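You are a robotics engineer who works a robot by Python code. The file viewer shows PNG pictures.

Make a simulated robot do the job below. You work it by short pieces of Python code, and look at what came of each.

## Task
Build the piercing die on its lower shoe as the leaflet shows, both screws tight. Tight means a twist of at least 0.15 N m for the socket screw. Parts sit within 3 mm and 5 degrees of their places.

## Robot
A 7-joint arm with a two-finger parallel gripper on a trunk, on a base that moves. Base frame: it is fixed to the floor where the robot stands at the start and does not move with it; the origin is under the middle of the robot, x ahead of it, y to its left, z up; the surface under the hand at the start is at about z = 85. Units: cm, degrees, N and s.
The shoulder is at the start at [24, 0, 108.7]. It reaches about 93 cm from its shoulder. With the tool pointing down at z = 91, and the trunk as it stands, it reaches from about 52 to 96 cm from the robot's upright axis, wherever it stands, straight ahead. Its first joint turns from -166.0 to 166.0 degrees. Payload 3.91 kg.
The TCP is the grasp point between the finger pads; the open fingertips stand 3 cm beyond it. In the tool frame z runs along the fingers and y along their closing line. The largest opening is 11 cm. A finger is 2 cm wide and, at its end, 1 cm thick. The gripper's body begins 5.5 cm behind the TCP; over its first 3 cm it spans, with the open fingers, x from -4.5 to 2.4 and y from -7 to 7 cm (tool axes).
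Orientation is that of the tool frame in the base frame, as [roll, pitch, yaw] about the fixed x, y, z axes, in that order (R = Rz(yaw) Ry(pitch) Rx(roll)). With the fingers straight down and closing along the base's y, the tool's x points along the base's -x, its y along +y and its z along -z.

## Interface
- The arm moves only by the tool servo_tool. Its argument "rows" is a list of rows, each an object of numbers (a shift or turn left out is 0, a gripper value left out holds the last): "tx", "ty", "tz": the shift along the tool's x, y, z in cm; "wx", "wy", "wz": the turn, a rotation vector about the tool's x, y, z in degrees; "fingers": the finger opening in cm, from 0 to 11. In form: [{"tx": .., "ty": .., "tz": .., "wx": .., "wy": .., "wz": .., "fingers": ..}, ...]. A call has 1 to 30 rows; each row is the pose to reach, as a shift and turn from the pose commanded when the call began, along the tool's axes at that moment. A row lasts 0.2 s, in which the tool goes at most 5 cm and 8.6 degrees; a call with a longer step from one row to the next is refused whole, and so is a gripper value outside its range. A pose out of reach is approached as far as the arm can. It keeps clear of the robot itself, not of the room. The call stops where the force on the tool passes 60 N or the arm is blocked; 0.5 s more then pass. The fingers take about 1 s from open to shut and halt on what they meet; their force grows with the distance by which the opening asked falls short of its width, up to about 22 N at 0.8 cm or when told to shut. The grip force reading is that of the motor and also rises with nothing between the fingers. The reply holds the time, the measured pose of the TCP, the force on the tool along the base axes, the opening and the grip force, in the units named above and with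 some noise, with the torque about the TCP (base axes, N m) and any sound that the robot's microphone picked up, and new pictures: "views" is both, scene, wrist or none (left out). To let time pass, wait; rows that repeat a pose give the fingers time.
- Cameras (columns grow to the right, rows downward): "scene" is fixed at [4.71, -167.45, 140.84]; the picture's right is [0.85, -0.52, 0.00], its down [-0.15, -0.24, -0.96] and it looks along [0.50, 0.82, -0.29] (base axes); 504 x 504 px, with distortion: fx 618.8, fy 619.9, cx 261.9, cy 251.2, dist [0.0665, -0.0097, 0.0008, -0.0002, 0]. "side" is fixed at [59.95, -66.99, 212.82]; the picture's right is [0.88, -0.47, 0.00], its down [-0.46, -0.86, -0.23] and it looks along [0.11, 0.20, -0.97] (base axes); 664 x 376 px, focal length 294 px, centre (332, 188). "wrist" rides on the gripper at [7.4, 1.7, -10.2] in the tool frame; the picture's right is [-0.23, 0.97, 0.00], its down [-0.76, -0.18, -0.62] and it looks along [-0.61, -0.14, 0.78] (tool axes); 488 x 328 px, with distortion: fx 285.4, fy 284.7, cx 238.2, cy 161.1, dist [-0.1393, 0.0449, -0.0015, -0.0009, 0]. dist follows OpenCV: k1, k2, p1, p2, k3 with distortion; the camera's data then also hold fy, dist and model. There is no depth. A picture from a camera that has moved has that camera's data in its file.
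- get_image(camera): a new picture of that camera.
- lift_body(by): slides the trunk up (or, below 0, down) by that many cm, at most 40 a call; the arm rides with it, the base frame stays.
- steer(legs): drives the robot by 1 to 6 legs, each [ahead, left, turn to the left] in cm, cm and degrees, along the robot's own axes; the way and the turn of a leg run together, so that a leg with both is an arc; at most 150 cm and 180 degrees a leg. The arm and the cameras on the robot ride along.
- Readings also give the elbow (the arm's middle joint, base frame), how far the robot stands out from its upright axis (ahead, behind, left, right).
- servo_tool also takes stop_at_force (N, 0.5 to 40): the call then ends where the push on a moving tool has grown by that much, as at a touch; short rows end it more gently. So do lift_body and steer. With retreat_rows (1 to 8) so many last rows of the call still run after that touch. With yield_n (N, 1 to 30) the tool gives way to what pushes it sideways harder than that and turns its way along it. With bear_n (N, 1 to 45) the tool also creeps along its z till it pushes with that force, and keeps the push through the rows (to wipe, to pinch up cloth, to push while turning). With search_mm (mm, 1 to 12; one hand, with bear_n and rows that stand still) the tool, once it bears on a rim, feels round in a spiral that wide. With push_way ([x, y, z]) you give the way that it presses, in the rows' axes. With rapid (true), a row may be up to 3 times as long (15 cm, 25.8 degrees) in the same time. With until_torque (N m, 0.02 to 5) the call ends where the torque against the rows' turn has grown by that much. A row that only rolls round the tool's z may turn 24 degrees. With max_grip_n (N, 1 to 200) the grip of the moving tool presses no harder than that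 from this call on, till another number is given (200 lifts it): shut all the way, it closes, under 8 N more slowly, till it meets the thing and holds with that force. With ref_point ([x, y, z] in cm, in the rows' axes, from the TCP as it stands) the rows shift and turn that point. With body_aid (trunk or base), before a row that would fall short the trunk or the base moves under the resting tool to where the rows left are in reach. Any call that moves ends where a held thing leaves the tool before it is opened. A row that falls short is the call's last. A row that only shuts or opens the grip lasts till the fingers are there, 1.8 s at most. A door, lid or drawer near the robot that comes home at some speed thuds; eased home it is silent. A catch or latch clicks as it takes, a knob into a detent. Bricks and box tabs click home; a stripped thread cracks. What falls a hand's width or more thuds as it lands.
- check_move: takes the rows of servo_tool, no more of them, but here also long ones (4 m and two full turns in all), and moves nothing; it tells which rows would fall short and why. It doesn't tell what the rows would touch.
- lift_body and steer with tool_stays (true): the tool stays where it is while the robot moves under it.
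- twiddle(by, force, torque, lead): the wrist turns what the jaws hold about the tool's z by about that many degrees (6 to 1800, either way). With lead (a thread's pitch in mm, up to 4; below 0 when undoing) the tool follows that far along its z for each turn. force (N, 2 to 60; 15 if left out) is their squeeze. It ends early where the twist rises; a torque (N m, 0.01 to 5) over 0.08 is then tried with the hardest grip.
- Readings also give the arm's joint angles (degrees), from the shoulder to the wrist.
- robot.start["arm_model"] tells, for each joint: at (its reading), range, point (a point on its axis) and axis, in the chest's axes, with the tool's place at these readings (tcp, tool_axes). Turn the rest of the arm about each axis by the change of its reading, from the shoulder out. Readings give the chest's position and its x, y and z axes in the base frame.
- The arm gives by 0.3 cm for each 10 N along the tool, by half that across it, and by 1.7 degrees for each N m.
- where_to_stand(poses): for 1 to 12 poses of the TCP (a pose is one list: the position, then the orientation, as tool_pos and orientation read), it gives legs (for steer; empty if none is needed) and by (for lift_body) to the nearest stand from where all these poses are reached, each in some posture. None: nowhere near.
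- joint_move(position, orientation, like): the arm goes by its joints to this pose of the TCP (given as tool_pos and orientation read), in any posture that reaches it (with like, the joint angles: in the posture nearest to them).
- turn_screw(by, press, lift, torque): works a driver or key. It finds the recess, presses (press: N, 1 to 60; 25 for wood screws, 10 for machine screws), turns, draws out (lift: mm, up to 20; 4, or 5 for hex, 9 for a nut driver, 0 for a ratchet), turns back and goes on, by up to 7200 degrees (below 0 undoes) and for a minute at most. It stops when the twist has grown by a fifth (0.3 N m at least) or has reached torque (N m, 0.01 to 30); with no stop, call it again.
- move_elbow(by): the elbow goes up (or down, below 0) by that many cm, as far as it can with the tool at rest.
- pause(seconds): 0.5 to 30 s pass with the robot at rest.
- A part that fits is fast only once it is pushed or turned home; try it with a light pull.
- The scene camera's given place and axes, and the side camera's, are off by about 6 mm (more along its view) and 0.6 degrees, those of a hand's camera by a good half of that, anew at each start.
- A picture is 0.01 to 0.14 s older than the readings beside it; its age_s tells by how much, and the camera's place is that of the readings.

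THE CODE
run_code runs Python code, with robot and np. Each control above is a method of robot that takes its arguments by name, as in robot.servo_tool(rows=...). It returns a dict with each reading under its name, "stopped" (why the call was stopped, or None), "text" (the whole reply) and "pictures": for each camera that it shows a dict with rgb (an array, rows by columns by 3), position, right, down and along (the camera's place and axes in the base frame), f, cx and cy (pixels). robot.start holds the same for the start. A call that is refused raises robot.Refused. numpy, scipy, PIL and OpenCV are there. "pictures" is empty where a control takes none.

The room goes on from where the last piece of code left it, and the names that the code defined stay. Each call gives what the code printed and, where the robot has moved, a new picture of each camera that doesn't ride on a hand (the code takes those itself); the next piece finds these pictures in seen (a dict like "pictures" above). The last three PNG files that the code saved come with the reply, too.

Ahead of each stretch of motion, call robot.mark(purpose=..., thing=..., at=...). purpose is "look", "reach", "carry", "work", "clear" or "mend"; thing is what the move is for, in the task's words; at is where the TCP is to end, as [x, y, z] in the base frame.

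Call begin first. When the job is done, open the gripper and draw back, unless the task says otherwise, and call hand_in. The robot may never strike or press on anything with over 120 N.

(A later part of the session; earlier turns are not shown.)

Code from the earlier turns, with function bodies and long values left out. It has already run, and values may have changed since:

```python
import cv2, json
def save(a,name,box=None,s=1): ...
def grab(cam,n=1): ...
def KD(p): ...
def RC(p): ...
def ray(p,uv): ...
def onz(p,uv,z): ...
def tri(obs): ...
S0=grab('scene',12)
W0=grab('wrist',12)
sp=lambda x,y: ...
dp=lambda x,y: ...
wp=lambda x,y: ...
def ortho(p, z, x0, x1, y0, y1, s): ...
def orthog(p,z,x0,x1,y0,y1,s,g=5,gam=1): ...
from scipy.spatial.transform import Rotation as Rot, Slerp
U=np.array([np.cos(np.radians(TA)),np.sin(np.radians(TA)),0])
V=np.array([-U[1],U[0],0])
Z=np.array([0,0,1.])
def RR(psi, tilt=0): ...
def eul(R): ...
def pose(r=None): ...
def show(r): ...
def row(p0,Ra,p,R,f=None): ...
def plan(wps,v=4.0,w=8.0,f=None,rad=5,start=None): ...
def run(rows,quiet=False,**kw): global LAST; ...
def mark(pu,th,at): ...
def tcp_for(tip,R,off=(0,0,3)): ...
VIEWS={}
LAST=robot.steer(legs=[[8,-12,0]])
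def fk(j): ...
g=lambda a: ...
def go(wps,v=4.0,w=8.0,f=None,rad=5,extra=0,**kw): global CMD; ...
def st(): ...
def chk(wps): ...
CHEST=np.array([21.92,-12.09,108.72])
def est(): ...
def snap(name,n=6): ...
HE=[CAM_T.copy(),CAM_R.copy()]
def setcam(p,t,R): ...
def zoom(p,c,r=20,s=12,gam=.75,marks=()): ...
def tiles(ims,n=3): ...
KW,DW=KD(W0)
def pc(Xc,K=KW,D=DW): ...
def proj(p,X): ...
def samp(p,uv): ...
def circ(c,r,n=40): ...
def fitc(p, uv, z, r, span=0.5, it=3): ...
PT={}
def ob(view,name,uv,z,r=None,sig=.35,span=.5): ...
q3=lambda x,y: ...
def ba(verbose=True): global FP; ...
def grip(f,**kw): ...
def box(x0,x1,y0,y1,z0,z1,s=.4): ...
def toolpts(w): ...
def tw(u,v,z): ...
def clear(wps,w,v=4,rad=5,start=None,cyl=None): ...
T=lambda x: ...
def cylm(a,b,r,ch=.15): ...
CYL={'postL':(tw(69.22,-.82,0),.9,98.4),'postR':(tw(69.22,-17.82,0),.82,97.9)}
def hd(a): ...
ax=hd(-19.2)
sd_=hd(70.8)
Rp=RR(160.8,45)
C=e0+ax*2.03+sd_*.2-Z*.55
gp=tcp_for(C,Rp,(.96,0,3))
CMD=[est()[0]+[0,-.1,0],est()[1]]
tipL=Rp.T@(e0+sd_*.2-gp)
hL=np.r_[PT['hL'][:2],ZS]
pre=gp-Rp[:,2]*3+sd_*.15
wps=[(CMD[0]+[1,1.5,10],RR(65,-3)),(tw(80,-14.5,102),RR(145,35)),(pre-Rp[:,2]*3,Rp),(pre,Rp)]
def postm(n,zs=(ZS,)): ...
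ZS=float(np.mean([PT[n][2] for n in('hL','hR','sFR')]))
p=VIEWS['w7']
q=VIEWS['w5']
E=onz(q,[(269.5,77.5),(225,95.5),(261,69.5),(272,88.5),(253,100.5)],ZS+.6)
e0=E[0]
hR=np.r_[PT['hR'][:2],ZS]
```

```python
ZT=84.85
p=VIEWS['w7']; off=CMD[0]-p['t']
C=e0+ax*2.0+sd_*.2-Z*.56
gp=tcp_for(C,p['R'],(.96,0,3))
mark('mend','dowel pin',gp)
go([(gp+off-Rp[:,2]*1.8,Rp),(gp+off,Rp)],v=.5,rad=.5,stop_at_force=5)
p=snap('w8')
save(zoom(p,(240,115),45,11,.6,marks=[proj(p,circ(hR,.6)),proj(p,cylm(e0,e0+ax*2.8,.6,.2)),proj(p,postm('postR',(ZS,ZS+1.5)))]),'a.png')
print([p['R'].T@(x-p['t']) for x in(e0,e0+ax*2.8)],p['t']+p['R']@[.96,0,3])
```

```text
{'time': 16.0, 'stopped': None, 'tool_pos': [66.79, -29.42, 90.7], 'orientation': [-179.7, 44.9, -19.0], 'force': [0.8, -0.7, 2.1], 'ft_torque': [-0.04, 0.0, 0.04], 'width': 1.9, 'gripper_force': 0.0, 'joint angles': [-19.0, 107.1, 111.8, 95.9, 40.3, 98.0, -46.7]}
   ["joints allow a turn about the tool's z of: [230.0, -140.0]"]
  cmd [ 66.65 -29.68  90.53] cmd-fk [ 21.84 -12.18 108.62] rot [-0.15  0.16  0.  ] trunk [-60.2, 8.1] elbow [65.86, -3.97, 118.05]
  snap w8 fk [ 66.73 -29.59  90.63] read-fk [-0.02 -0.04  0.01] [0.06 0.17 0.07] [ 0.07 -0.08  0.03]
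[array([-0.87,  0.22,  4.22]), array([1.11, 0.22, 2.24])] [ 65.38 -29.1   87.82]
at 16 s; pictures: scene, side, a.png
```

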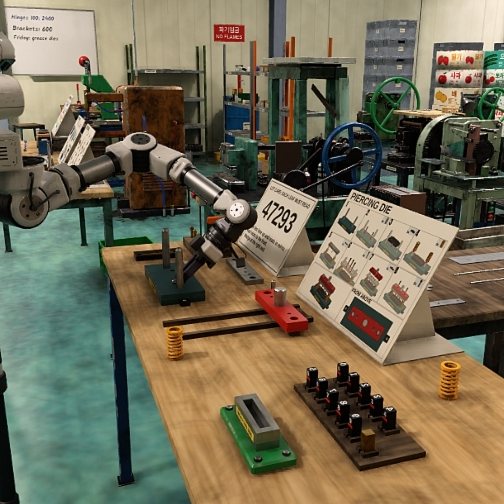

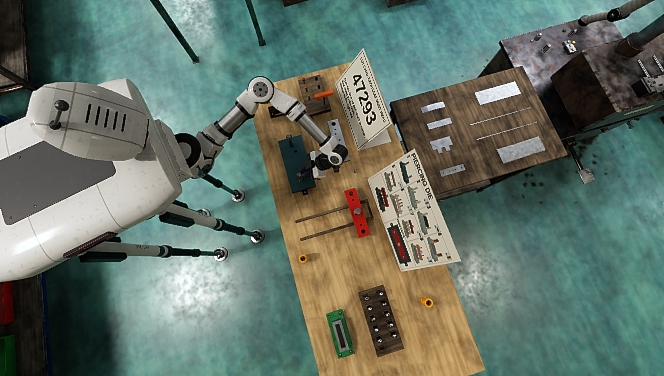

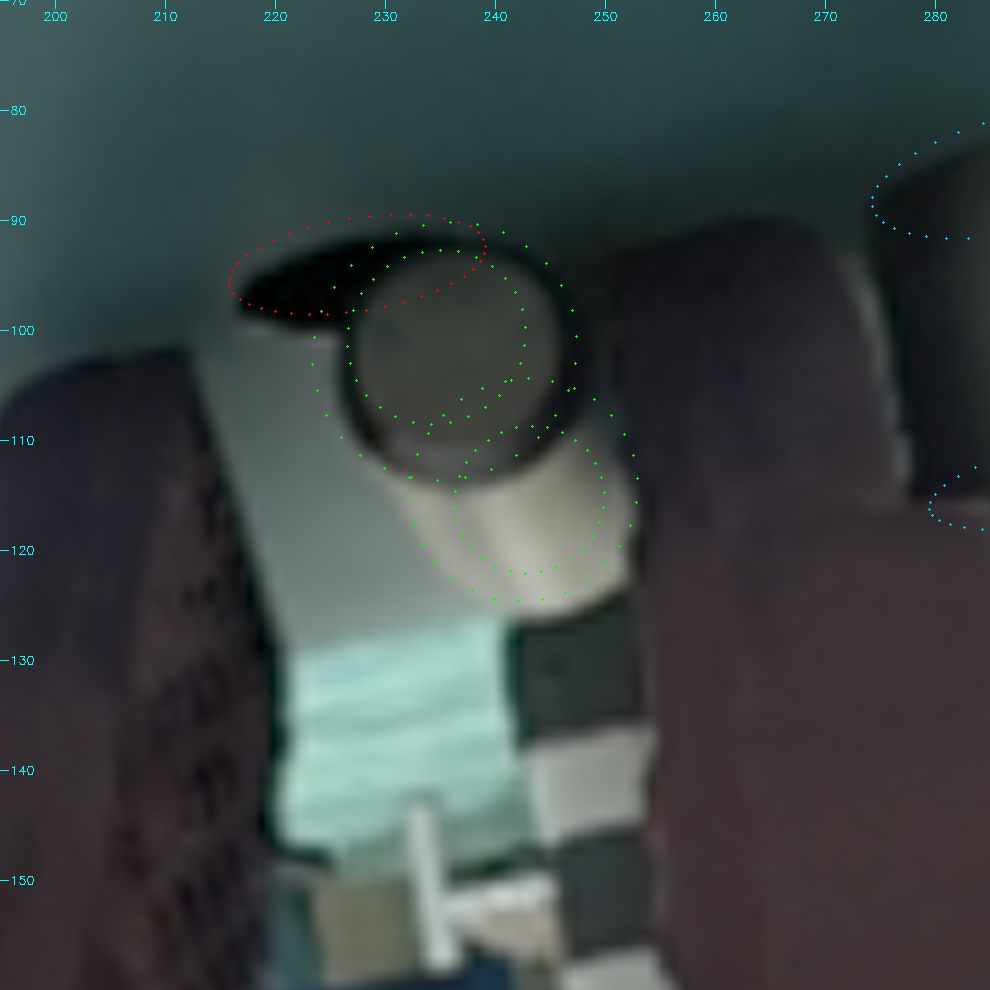

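```python
grip(0,max_grip_n=12)
pa=snap('w9')
mark('mend','dowel pin',CMD[0]+Z*1.2+sd_*1.5)
go([(CMD[0]+Z*.6,Rp),(CMD[0]+Z*1.2+sd_*1.5,Rp)],v=.6,rad=.5)
pb=snap('w10')
m=proj(VIEWS['w8'],cylm(e0+sd_*.22,e0+sd_*.22+ax*2.8,.6,.2))
save(tiles([zoom(v,(235,110),30,11,.6,marks=[m]) for v in(pa,pb)],2),'a.png')
s=grab('scene',10); save(zoom(s,(182,275),30,14,.6),'c.png')
```

```text
{'time': 17.3, 'stopped': None, 'tool_pos': [66.62, -29.47, 90.65], 'orientation': [-180.0, 44.9, -19.0], 'force': [-0.1, 0.1, 0.4], 'ft_torque': [-0.04, -0.02, 0.02], 'width': 1.08, 'gripper_force': 11.5, 'joint angles': [-19.2, 107.1, 111.8, 96.0, 40.3, 97.9, -46.7]}
   ['mean force: [1.18, -0.63, 1.68]', "joints allow a turn about the tool's z of: [230.0, -140.0]"]
  cmd [ 66.65 -29.68  90.53] cmd-fk [ 21.83 -12.28 108.64] rot [-0.1   0.17 -0.16] trunk [-60.2, 8.1] elbow [65.77, -3.72, 118.05]
  snap w9 fk [ 66.74 -29.49  90.6 ] read-fk [-0.13 -0.18  0.08] [-0.12  0.02  0.05] [ 0.01 -0.01 -0.02]
{'time': 18.8, 'stopped': None, 'tool_pos': [67.0, -28.06, 91.73], 'orientation': [-180.0, 44.9, -19.0], 'force': [0.4, -0.3, 0.3], 'ft_torque': [0.0, -0.02, 0.02], 'width': 1.08, 'gripper_force': 10.7, 'joint angles': [-21.2, 108.3, 111.0, 96.5, 40.1, 99.3, -45.6]}
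   ["joints allow a turn about the tool's z of: [230.0, -140.0]"]
  cmd [ 67.14 -28.26  91.73] cmd-fk [ 21.85 -12.26 108.66] rot [-0.06  0.22 -0.06] trunk [-60.2, 8.1] elbow [65.35, -2.84, 118.63]
  snap w10 fk [ 67.21 -28.1   91.79] read-fk [-0.06 -0.08 -0.05] [-0.21  0.04 -0.06] [0.02 0.11 0.05]
at 19 s; pictures: scene, side, a.png, c.png
```

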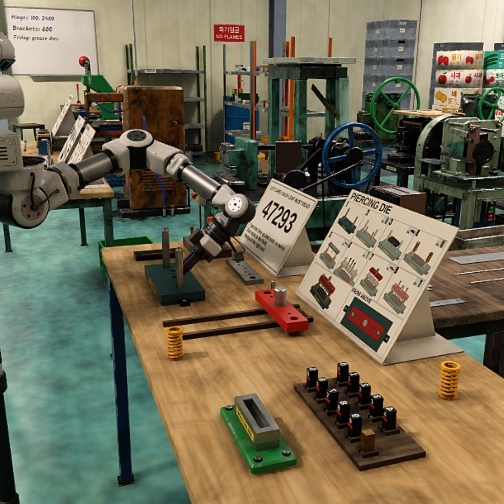

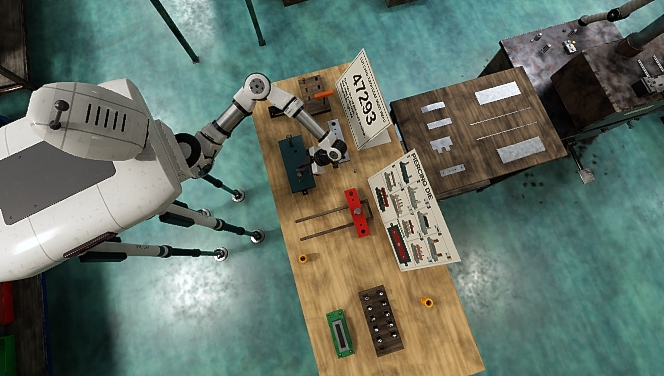

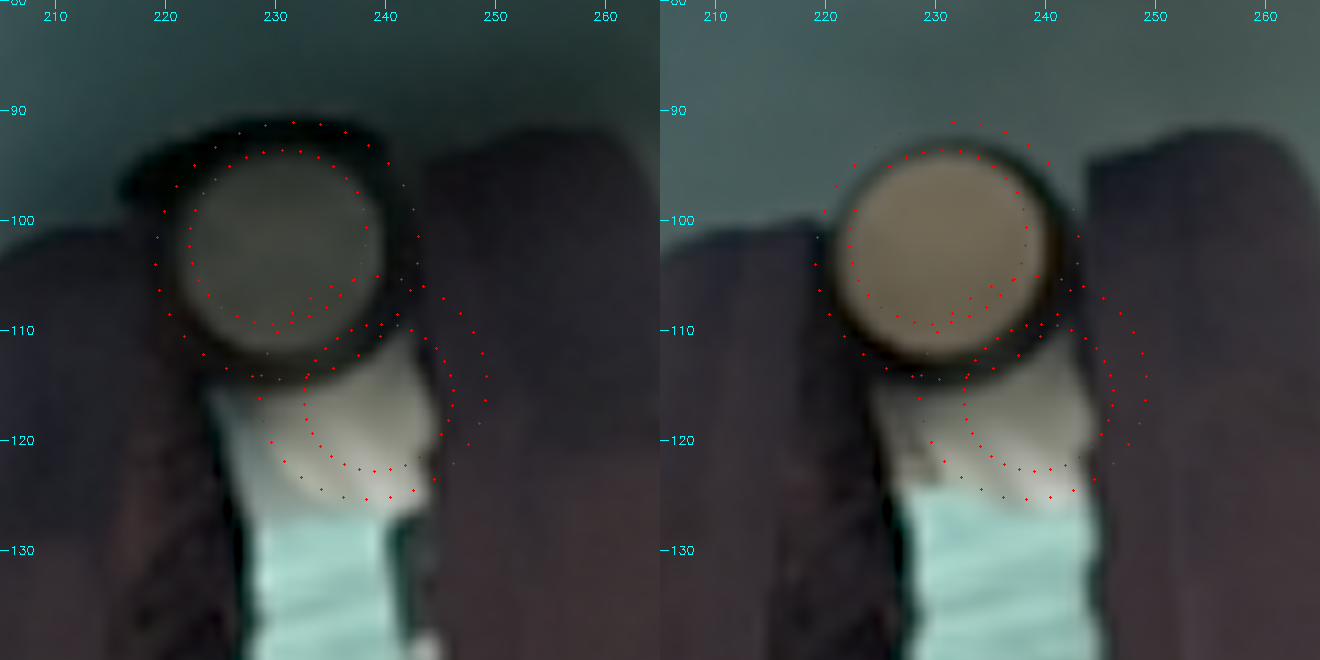

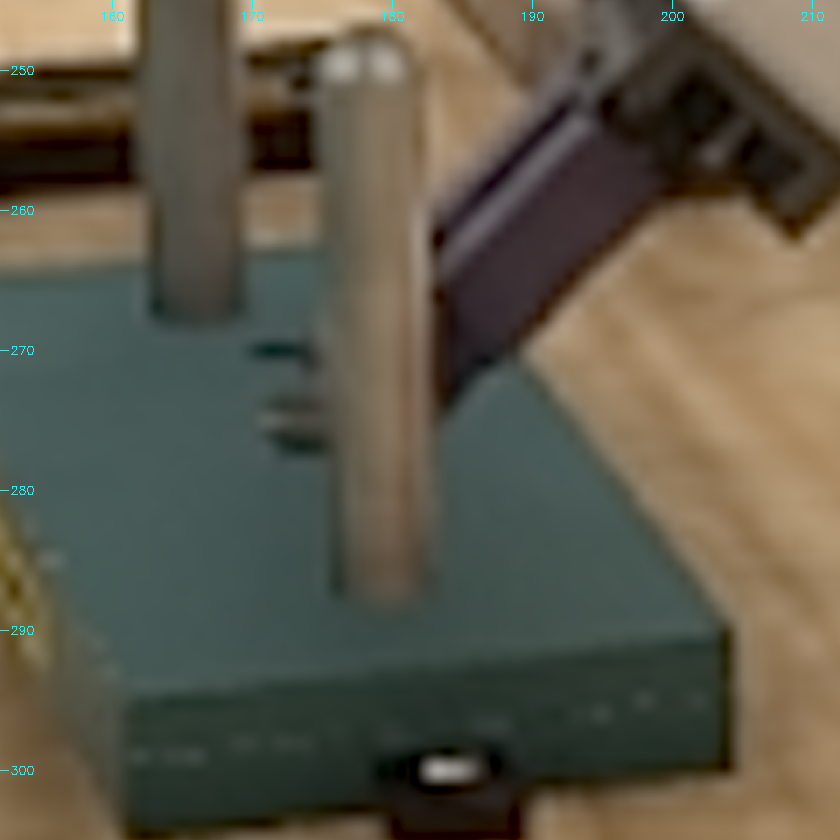

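```python
def inhand(uv,axis,val):
    d=cv2.undistortPointsIter(np.array(uv,float).reshape(-1,1,2),KW,DW,None,None,(3,50,1e-9)).ravel(); d=np.r_[d,1]@HE[1]; a=np.array(axis,float)
    return HE[0]+d*(val-HE[0]@a)/(d@a)
da=np.array([-1,0,1])/2**.5
top=inhand((230.3,102.7),da,np.array([1.11,0,2.24])@da); tip=top+2.8*da; print(top,tip)
Rq=RR(30,-45); Rm=Slerp([0,1],Rot.from_matrix([Rp,Rq]))([.15,.8]).as_matrix(); print(Rm[:,:,2])
off=np.array([-.03,-.14,0])
wps=[(tcp_for(tw(72,-11,93),Rm[0],tip),Rm[0]),(tcp_for(tw(74,-11,93),Rm[1],tip),Rm[1]),(tcp_for(hR+Z*2.2,Rq,tip)+off,Rq),(tcp_for(hR+Z*.9,Rq,tip)+off,Rq)]
chk(wps)
if clear(wps,1.2,1.5,2)>.8:
    mark('mend','dowel pin',tcp_for(hR-Z*.6,Rq,tip))
    go(wps,v=1.5,rad=2)
    p=snap('w11')
    tp=p['t']+p['R']@tip; print(tp,tp-hR)
    save(zoom(p,(240,115),30,16,.6,marks=[proj(p,circ(hR,.6)),proj(p,cylm(tp,p['t']+p['R']@top,.6,.14))]),'a.png')
    save(255*(p['rgb']/255)**.7,'b.png',(0,0,488,240),3)
```

```text
[ 1.07 -0.    2.2 ] [-0.91 -0.    4.18]
[[-0.59  0.18 -0.78]
 [-0.53 -0.26 -0.8 ]]
every row is in reach
clear {('f', 'postR'): 1.34, ('b', 'postL'): 2.88, ('b', 'postR'): 2.09}
{'time': 23.4, 'stopped': None, 'tool_pos': [67.41, -27.92, 92.01], 'orientation': [-179.8, -45.0, -150.3], 'force': [0.5, -0.5, -0.1], 'ft_torque': [-0.03, -0.01, -0.02], 'width': 1.08, 'gripper_force': 10.8, 'joint angles': [-41.8, 72.2, 79.4, 106.1, 58.9, 99.7, 79.1]}
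   ["joints allow a turn about the tool's z of: [100.0, -290.0]"]
  cmd [ 67.5  -27.98  92.15] cmd-fk [ 21.9  -12.19 108.81] rot [ 0.09  0.11 -0.03] trunk [-60.2, 8.1] elbow [59.94, 8.62, 98.68]
  snap w11 fk [ 67.52 -27.88  92.06] read-fk [-0.07 -0.08  0.02] [-0.11 -0.04 -0.05] [ 0.02  0.03 -0.11]
[ 65.53 -29.04  88.46] [ 0.   -0.05  0.81]
at 23 s; pictures: scene, side, a.png, b.png
```

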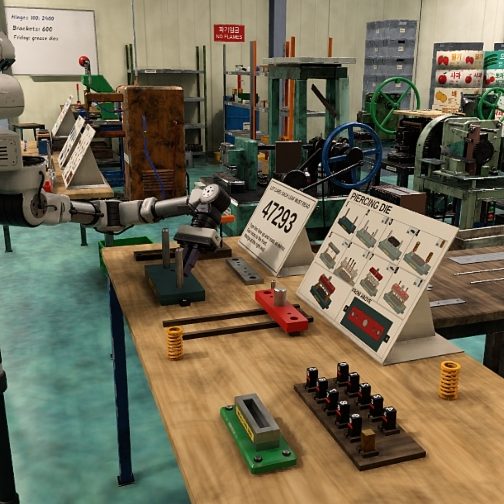

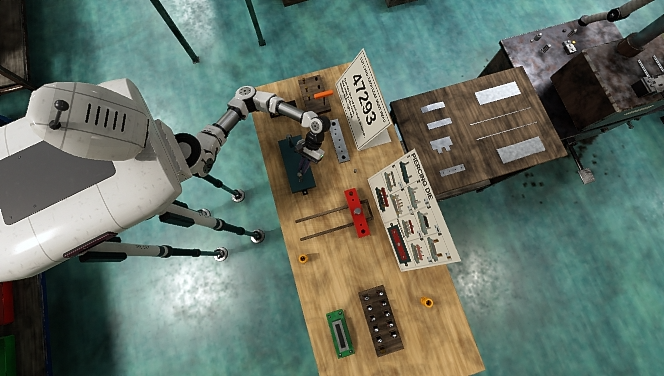

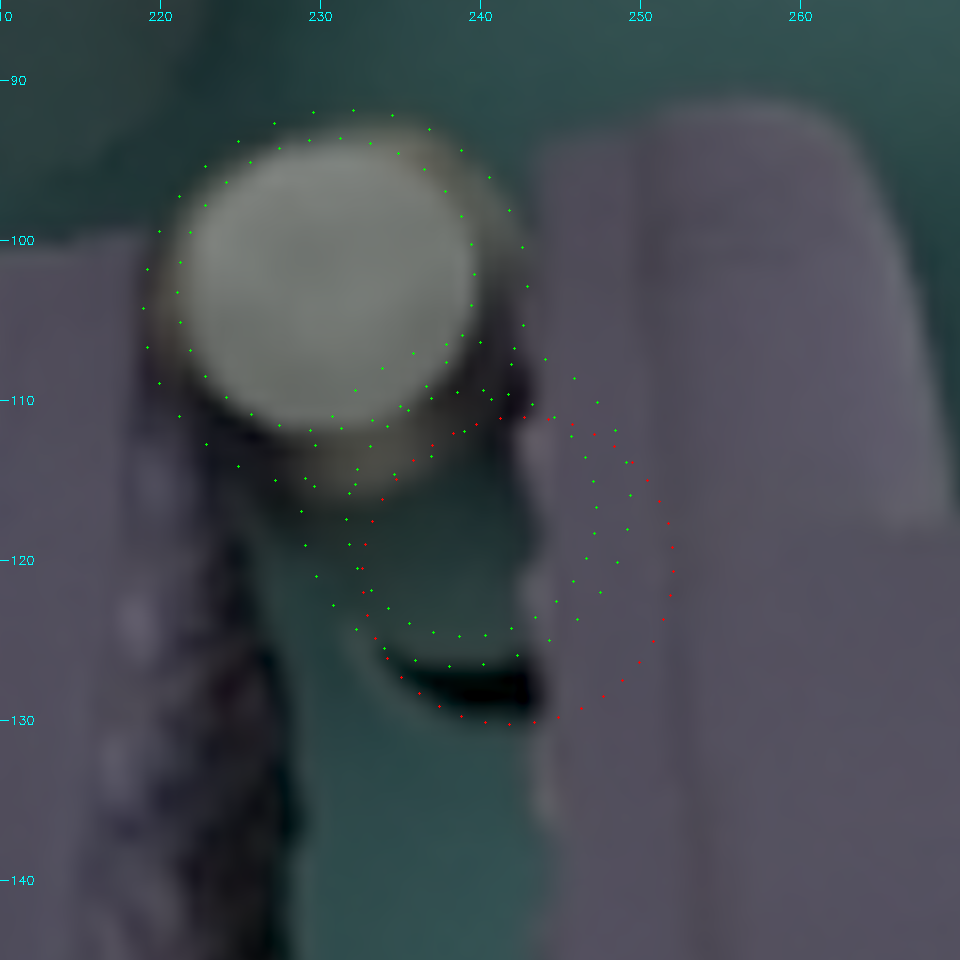

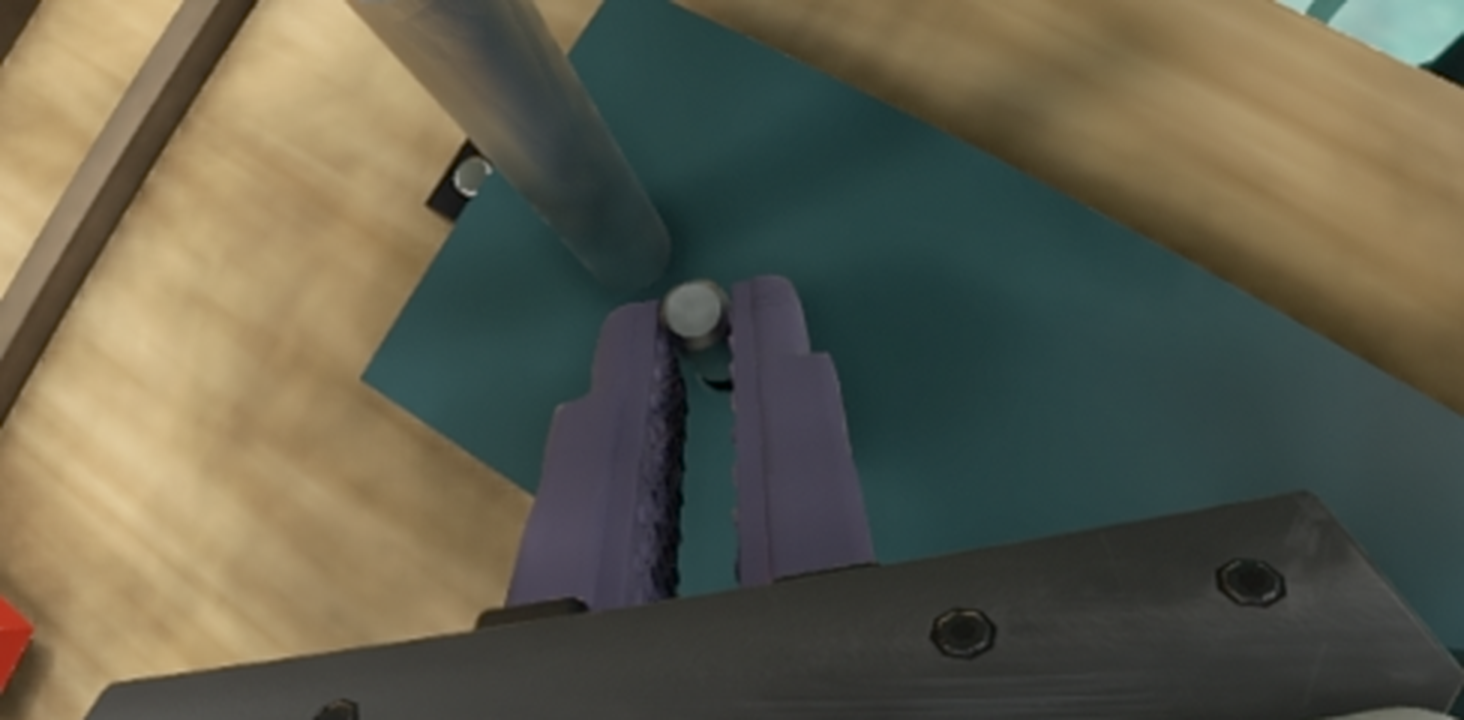

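```python
mark('carry','dowel pin',CMD[0]-Z*1.5)
go([(CMD[0]+[0,.04,-.5],Rq),(CMD[0]+[0,.04,-1.52],Rq)],v=.25,rad=.2,stop_at_force=4,extra=2)
p=snap('w12')
tp=p['t']+p['R']@tip; print(tp,tp-hR)
save(zoom(p,(240,115),30,16,.6,marks=[proj(p,circ(hR,.6)),proj(p,cylm(tp,p['t']+p['R']@top,.6,.14))]),'a.png')
```

```text
{'time': 25.6, 'stopped': None, 'tool_pos': [67.58, -27.81, 90.62], 'orientation': [179.9, -44.9, -150.0], 'force': [-0.1, 1.2, -1.2], 'ft_torque': [-0.02, 0.02, -0.02], 'width': 1.08, 'gripper_force': 10.6, 'joint angles': [-42.1, 71.1, 80.8, 105.9, 60.4, 99.4, 80.1]}
   ['mean force: [-0.04, 0.52, 0.28]', "joints allow a turn about the tool's z of: [100.0, -290.0]"]
  cmd [ 67.5  -27.94  90.63] cmd-fk [ 21.94 -12.17 108.8 ] rot [-0.09  0.01  0.06] trunk [-60.2, 8.1] elbow [59.78, 8.42, 97.51]
  snap w12 fk [ 67.48 -27.86  90.56] read-fk [ 0.05 -0.08  0.01] [0.1  0.05 0.06] [-0.02 -0.14 -0.03]
[ 65.48 -29.01  86.96] [-0.05 -0.01 -0.7 ]
at 26 s; pictures: scene, side, a.png
```

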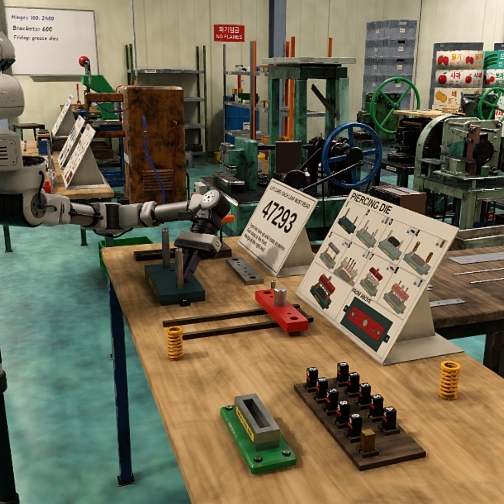

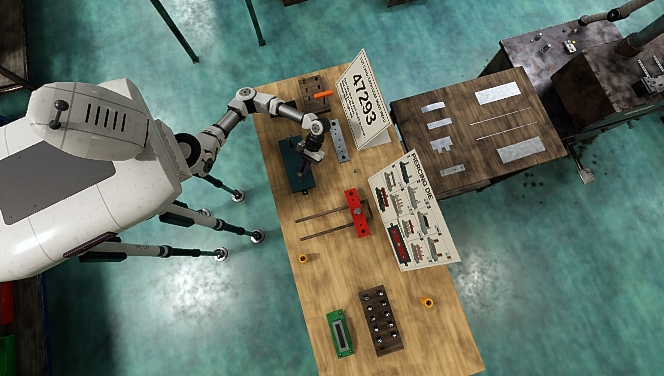

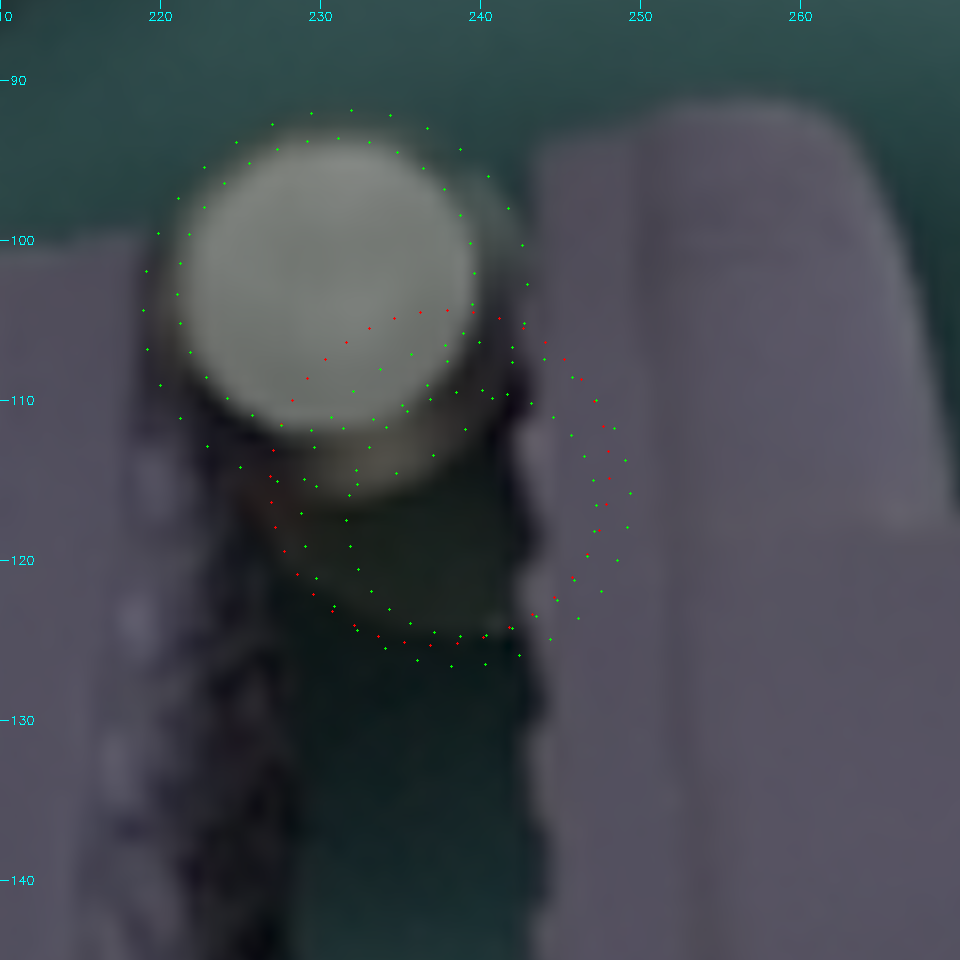

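```python
mark('clear','dowel pin',CMD[0])
grip(2.2)
p=snap('w13')
save(zoom(p,(240,115),30,16,.6,marks=[proj(p,circ(hR,.6))]+[proj(p,circ(hR+Z*z,.46)) for z in(1.0,1.5,2.1)]),'a.png')
s=grab('scene',10); save(zoom(s,(182,275),30,14,.6),'c.png')
```

```text
{'time': 26.4, 'stopped': None, 'tool_pos': [67.57, -27.8, 90.62], 'orientation': [179.9, -44.9, -150.0], 'force': [0.2, -0.7, 0.4], 'ft_torque': [0.02, 0.0, -0.01], 'width': 2.21, 'gripper_force': 0.0, 'joint angles': [-42.1, 71.1, 80.8, 105.9, 60.4, 99.4, 80.1]}
   ['mean force: [-0.11, -0.17, -0.52]', "joints allow a turn about the tool's z of: [100.0, -290.0]"]
  cmd [ 67.5  -27.94  90.63] cmd-fk [ 21.94 -12.17 108.8 ] rot [-0.09  0.01  0.06] trunk [-60.2, 8.1] elbow [59.72, 8.49, 97.73]
  snap w13 fk [ 67.48 -27.86  90.56] read-fk [ 0.06 -0.08  0.02] [0.09 0.06 0.06] [-0.01 -0.15 -0.04]
at 26 s; pictures: scene, side, a.png, c.png
```

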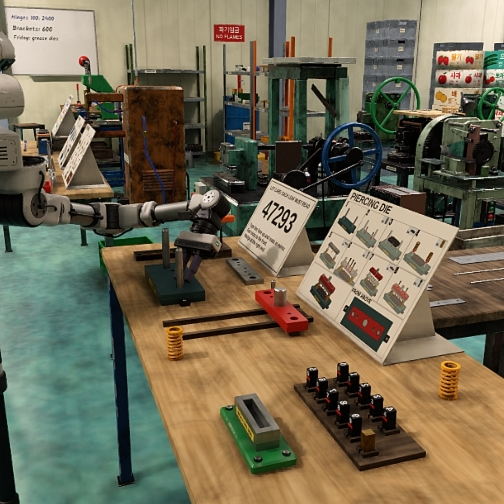

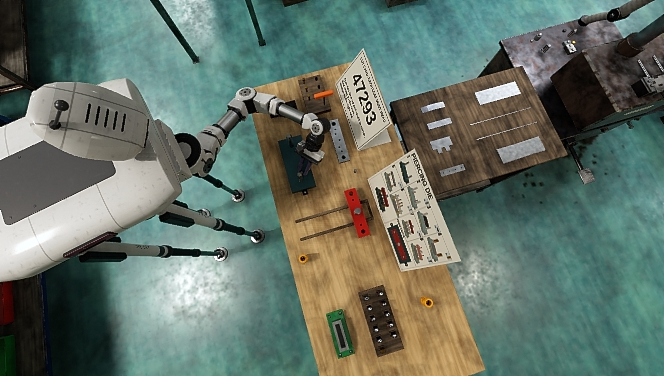

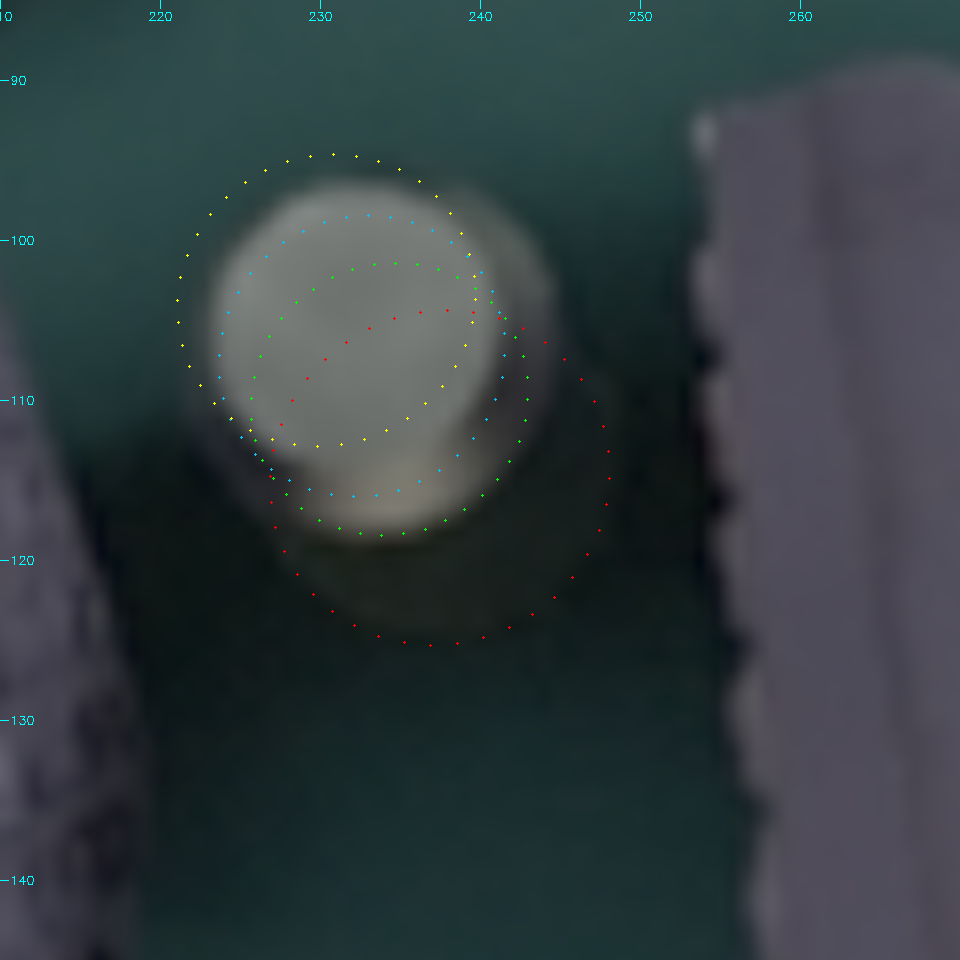

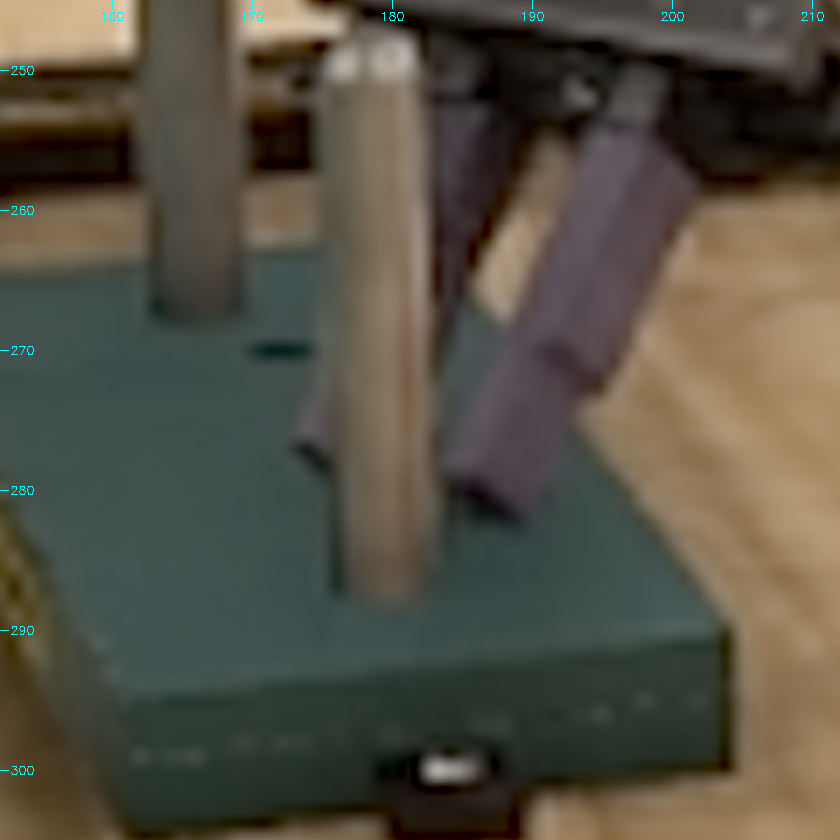

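```python
Rs=RR(48,-12); off=np.array([0,-.1,.04])
pp=(-.2,0,3)
mark('work','dowel pin',tcp_for(hR+Z*1.4,Rs,pp))
wps=[(CMD[0]+Z*2.8,Rq),(tcp_for(hR+Z*2.7,Rs,pp)+off,Rs)]
clear(wps,2.2,2,1); clear([(tcp_for(hR+Z*1,Rs,pp),Rs)],0,start=wps[-1])
def gof(wps,fs,v=4.0,w=8.0,rad=5,**kw):
    # fs: list of (share of the way, opening)
    global CMD
    rows=plan(wps,v,w,None,rad,start=CMD)
    for s_,f_ in fs: rows[min(int(s_*len(rows)),len(rows)-1)]['fingers']=float(f_)
    r=run(rows,**kw)
    if r['stopped'] is None: CMD=[np.array(wps[-1][0],float),wps[-1][1]]
    else: CMD=[est()[0]+[0,-.08,.03],est()[1]]; print('STOPPED')
    st(); return r
gof(wps,[(.4,0)],v=2,rad=1)
p=snap('w14'); print(p['t']+p['R']@pp-hR)
r=go([(tcp_for(hR+Z*.3,Rs,pp)+off,Rs)],v=.25,stop_at_force=25)
p=snap('w15'); print(p['t']+p['R']@pp-hR)
save(tiles([zoom(v,(240,105),30,11,.6,marks=[proj(v,circ(hR,.6))]) for v in(VIEWS['w14'],p)],2),'a.png')
```

```text
clear {('f', 'postR'): 1.09, ('b', 'postL'): 2.12, ('b', 'postR'): 2.06}
clear {('f', 'postR'): 1.07, ('b', 'postR'): 1.57}
{'time': 28.4, 'stopped': None, 'tool_pos': [65.78, -28.56, 93.39], 'orientation': [-179.9, -12.0, -132.0], 'force': [0.1, 0.0, 0.5], 'ft_torque': [-0.01, -0.02, -0.01], 'width': 0.0, 'gripper_force': 0.1, 'joint angles': [-42.1, 87.8, 81.2, 125.3, 77.8, 90.5, 48.2]}
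   ["joints allow a turn about the tool's z of: [120.0, -230.0]"]
  cmd [ 65.82 -28.78  93.37] cmd-fk [ 21.93 -12.25 108.79] rot [-0.02  0.12  0.16] trunk [-60.2, 8.1] elbow [60.83, 9.53, 108.08]
  snap w14 fk [ 65.81 -28.62  93.31] read-fk [0.04 0.05 0.04] [-0.03  0.06  0.08] [-0.05  0.05  0.04]
[-0.    0.06  2.67]
{'time': 30.9, 'stopped': "stopped in row 10: the force on the tool changed by as much as was asked; the commanded pose now lies on the row's line, as far along as the tool got", 'tool_pos': [65.78, -28.62, 92.42], 'orientation': [-179.9, -12.1, -132.2], 'force': [0.1, 0.9, 3.8], 'ft_torque': [0.0, -0.02, 0.0], 'width': 0.0, 'gripper_force': 0.3, 'joint angles': [-42.1, 87.2, 82.4, 125.1, 78.8, 89.8, 48.6]}
   ["joints allow a turn about the tool's z of: [120.0, -230.0]", "stopped in row 10: the force on the tool changed by as much as was asked; the commanded pose now lies on the row's line, as far along as the tool got"]
STOPPED
  cmd [ 65.96 -28.87  92.48] cmd-fk [ 21.93 -12.25 108.79] rot [-0.02  0.12  0.16] trunk [-60.3, 7.9] elbow [61.02, 9.69, 107.4]
  snap w15 fk [ 65.96 -28.71  92.61] read-fk [-0.18  0.07 -0.15] [-0.18  0.09 -0.19] [0.04 0.01 0.03]
[ 0.14 -0.04  1.98]
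at 31 s; pictures: scene, side, a.png
```

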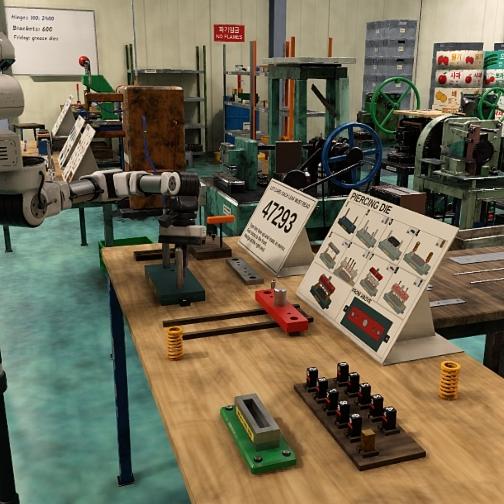

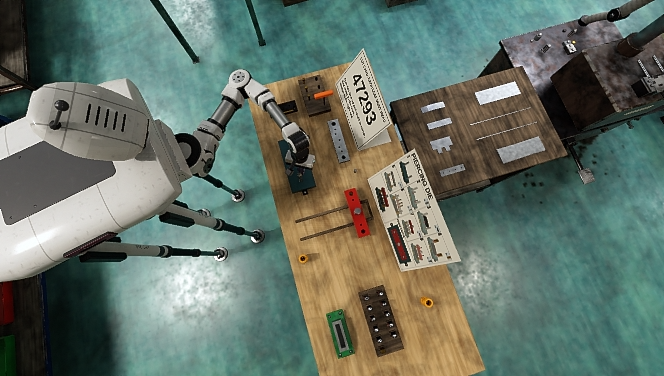

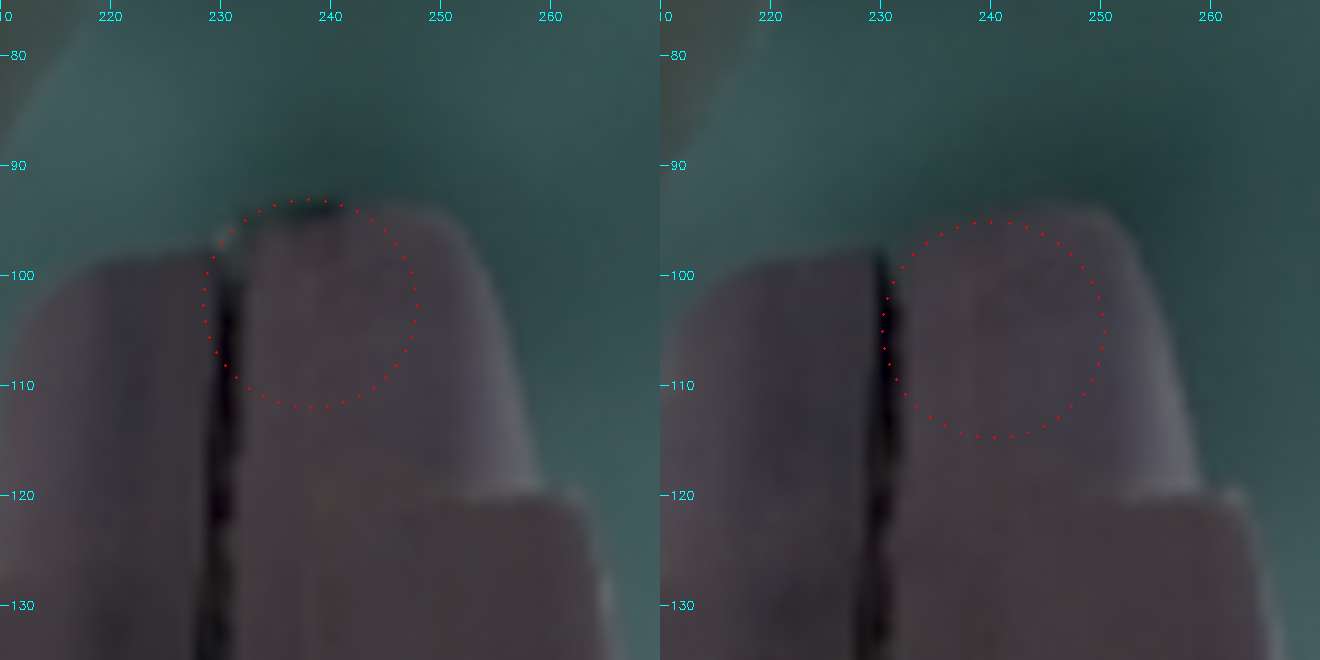

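```python
TRUNK=0.
def est():
    a,Ra=fk(LAST['joint angles']); t,R=pose()
    tr=LAST['trunk travel left (down, up)']; dz=((8.1-tr[1])+(-60.2-tr[0]))/2
    if abs(dz-TRUNK)>.35: print('TRUNK MOVED',dz); return t,R
    return .6*(a+CHEST+Z*TRUNK)+.4*(t+[.05,0,0]),Rot.from_matrix([Ra,R]).mean([.65,.35]).as_matrix()
def onplane(p,uv,n,val):
    d=ray(p,uv); o=p['position']; return o+d*((val-o@n)/(d@n))[:,None]
p=VIEWS['w7']
print(onplane(p,[q3(600,122),q3(580,53),q3(400,190),q3(360,138),q3(300,72)],U,74.6))
p=VIEWS['w0']
b=onz(p,[wp(1152,96),wp(1288,97)],ZT); print(b,b@U,b@V)
print(onplane(p,[wp(1297,108)],U,b[1]@U), PT['dbF'])
save(tiles([zoom(S0,(150,252),25,14,.5),zoom(W0,(350,65),25,14,.5)],2),'a.png')
hL=np.r_[PT['hL'][:2],ZS]
for ps,tl in((78,20),(78,25),(94,22),(228,-10),(258,-10),(290,-10)):
    R_=RR(ps,tl); t=tcp_for(hL+Z*.4,R_); print(ps,tl); clear([(t,R_)],2.2,start=(t+Z*8,R_))
```

```text
[[ 69.95 -29.74  87.72]
 [ 69.98 -29.58  86.47]
 [ 70.68 -26.29  87.72]
 [ 70.82 -25.61  86.54]
 [ 71.07 -24.45  84.81]]
[[65.36  2.84 84.85]
 [66.45  8.25 84.85]] [63.35 63.28] [16.37 21.89]
[[66.41  8.1  86.23]] [77.33  1.97 86.36]
78 20
clear {('f', 'postL'): 1.23, ('b', 'postL'): 0.91, ('c', 'postR'): -0.7}
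78 25
clear {('f', 'postL'): 1.27, ('b', 'postL'): 1.74, ('c', 'postR'): -0.56}
94 22
clear {('f', 'postL'): 1.61, ('b', 'postL'): 1.36, ('c', 'postR'): -0.16}
228 -10
clear {('f', 'postL'): 0.31, ('b', 'postL'): 0.45}
258 -10
clear {('f', 'postL'): 1.19, ('b', 'postL'): 1.34, ('c', 'postL'): 3.74}
290 -10
clear {('f', 'postL'): 1.21, ('b', 'postL'): 1.36, ('c', 'postL'): 3.47}
at 31 s; pictures: a.png
```

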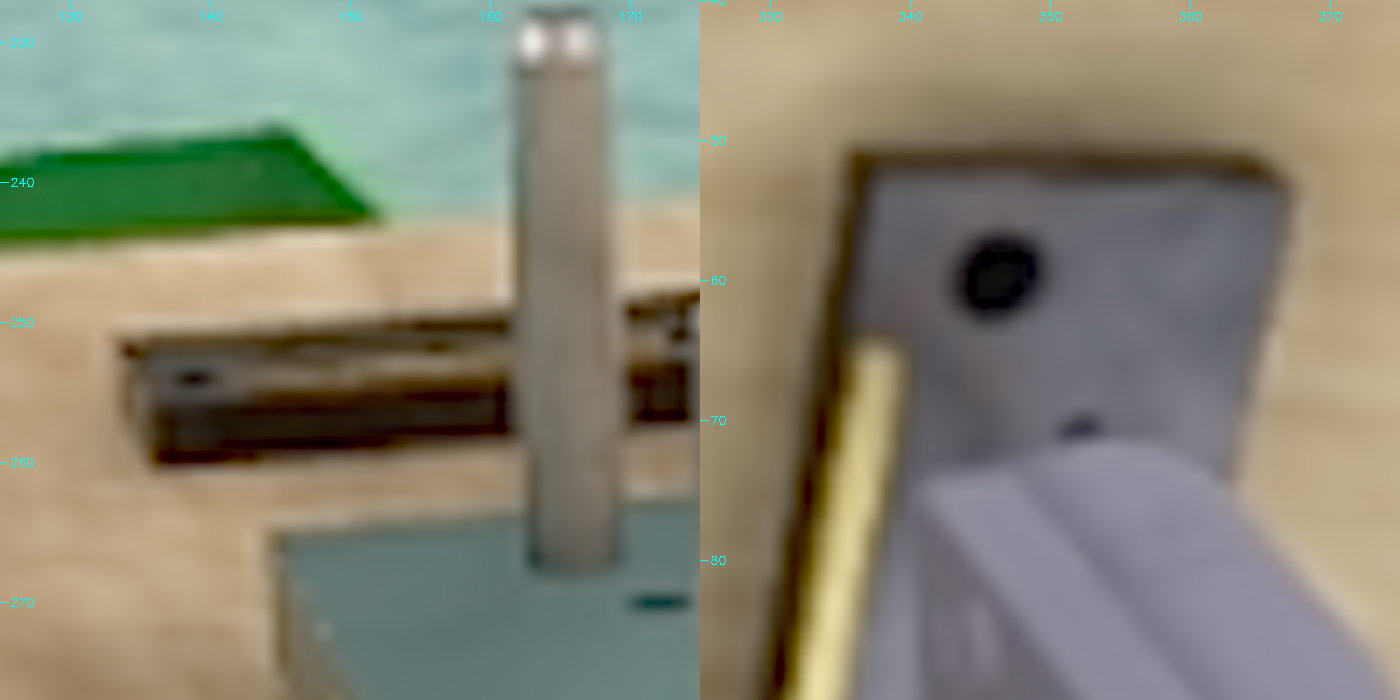

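```python
def go(wps,v=4.0,w=8.0,f=None,rad=5,extra=0,fs=(),**kw):
    global CMD
    rows=plan(wps,v,w,None,rad,start=CMD); rows+=[dict(rows[-1]) for _ in range(extra)]
    if f is not None: rows[0]['fingers']=float(f)
    for s_,f_ in fs: rows[min(int(s_*len(rows)),len(rows)-1)]['fingers']=float(f_)
    c0=CMD; r=run(rows,**kw); tgt=np.array(wps[-1][0],float)
    if r['stopped'] is None and 'bear_n' not in kw and 'yield_n' not in kw: CMD=[tgt,wps[-1][1]]
    elif r['stopped'] and "row's line" in r['stopped']:
        a=np.array(wps[-2][0],float) if len(wps)>1 else c0[0]; d=(tgt-a)/np.linalg.norm(tgt-a); CMD=[a+d*((est()[0]-a)@d),wps[-1][1]]
    else: CMD=list(est())
    st(); return r
def st():
    t,R=est(); print('  est',t,'cmd-est',CMD[0]-t,'rot',Rot.from_matrix(CMD[1]@R.T).as_rotvec(degrees=True),'elbow',LAST['elbow'])
def show(r):
    print({k:r.get(k) for k in('time','stopped','tool_pos','orientation','force','ft_torque','width','gripper_force','joint angles')})
    std=('time','tool_pos','orientation','force:','ft_torque','width','gripper_force','joint angles','elbow','trunk','robot x','stands out','chest','joints allow')
    ex=[l for l in r['text'].split('\n') if not l.startswith(std) and l!=r['stopped']]
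    if ex: print('  ',ex)
CMD=[np.array([65.82,-28.78,92.42]),Rs]
Rd2=RR(60,22); d2=np.r_[PT['d2'][:2],ZT]; off=np.array([0,-.1,.03])
g2=tcp_for(d2+Z*1.6,Rd2)
wps=[(CMD[0]+[.5,.7,9],RR(50,-6)),(g2+[-2,1,10],RR(58,18)),(g2+Z*3+off,Rd2)]
clear(wps,3.5); chk(wps+[(g2,Rd2)])
mark('reach','dowel pin',g2)
go(wps,fs=[(.2,3.5)])
p=snap('w16')
save(zoom(p,(240,100),45,11,.8,marks=[proj(p,cylm(d2,d2+Z*2.8,.6,.14))]),'a.png')
save(255*(p['rgb']/255)**.8,'b.png',(0,0,488,240),3)
```

```text
clear {('f', 'postR'): 1.4, ('b', 'postR'): 1.72}
every row is in reach
{'time': 33.6, 'stopped': None, 'tool_pos': [86.55, -40.03, 92.22], 'orientation': [-180.0, 22.1, -120.0], 'force': [0.1, -0.1, 0.2], 'ft_torque': [-0.01, 0.0, -0.01], 'width': 3.49, 'gripper_force': 0.0, 'joint angles': [-2.5, 100.0, 99.4, 74.6, 94.5, 98.2, 49.7]}
  est [ 86.59 -40.03  92.22] cmd-est [-0.03 -0.14  0.04] rot [-0.08 -0.    0.  ] elbow [67.41, -14.06, 114.61]
  snap w16 fk [ 86.59 -40.03  92.22] read-fk [-0.1   0.07  0.13] [-0.04 -0.    0.  ] [ 0.02 -0.02  0.06]
at 34 s; pictures: scene, side, a.png, b.png
```

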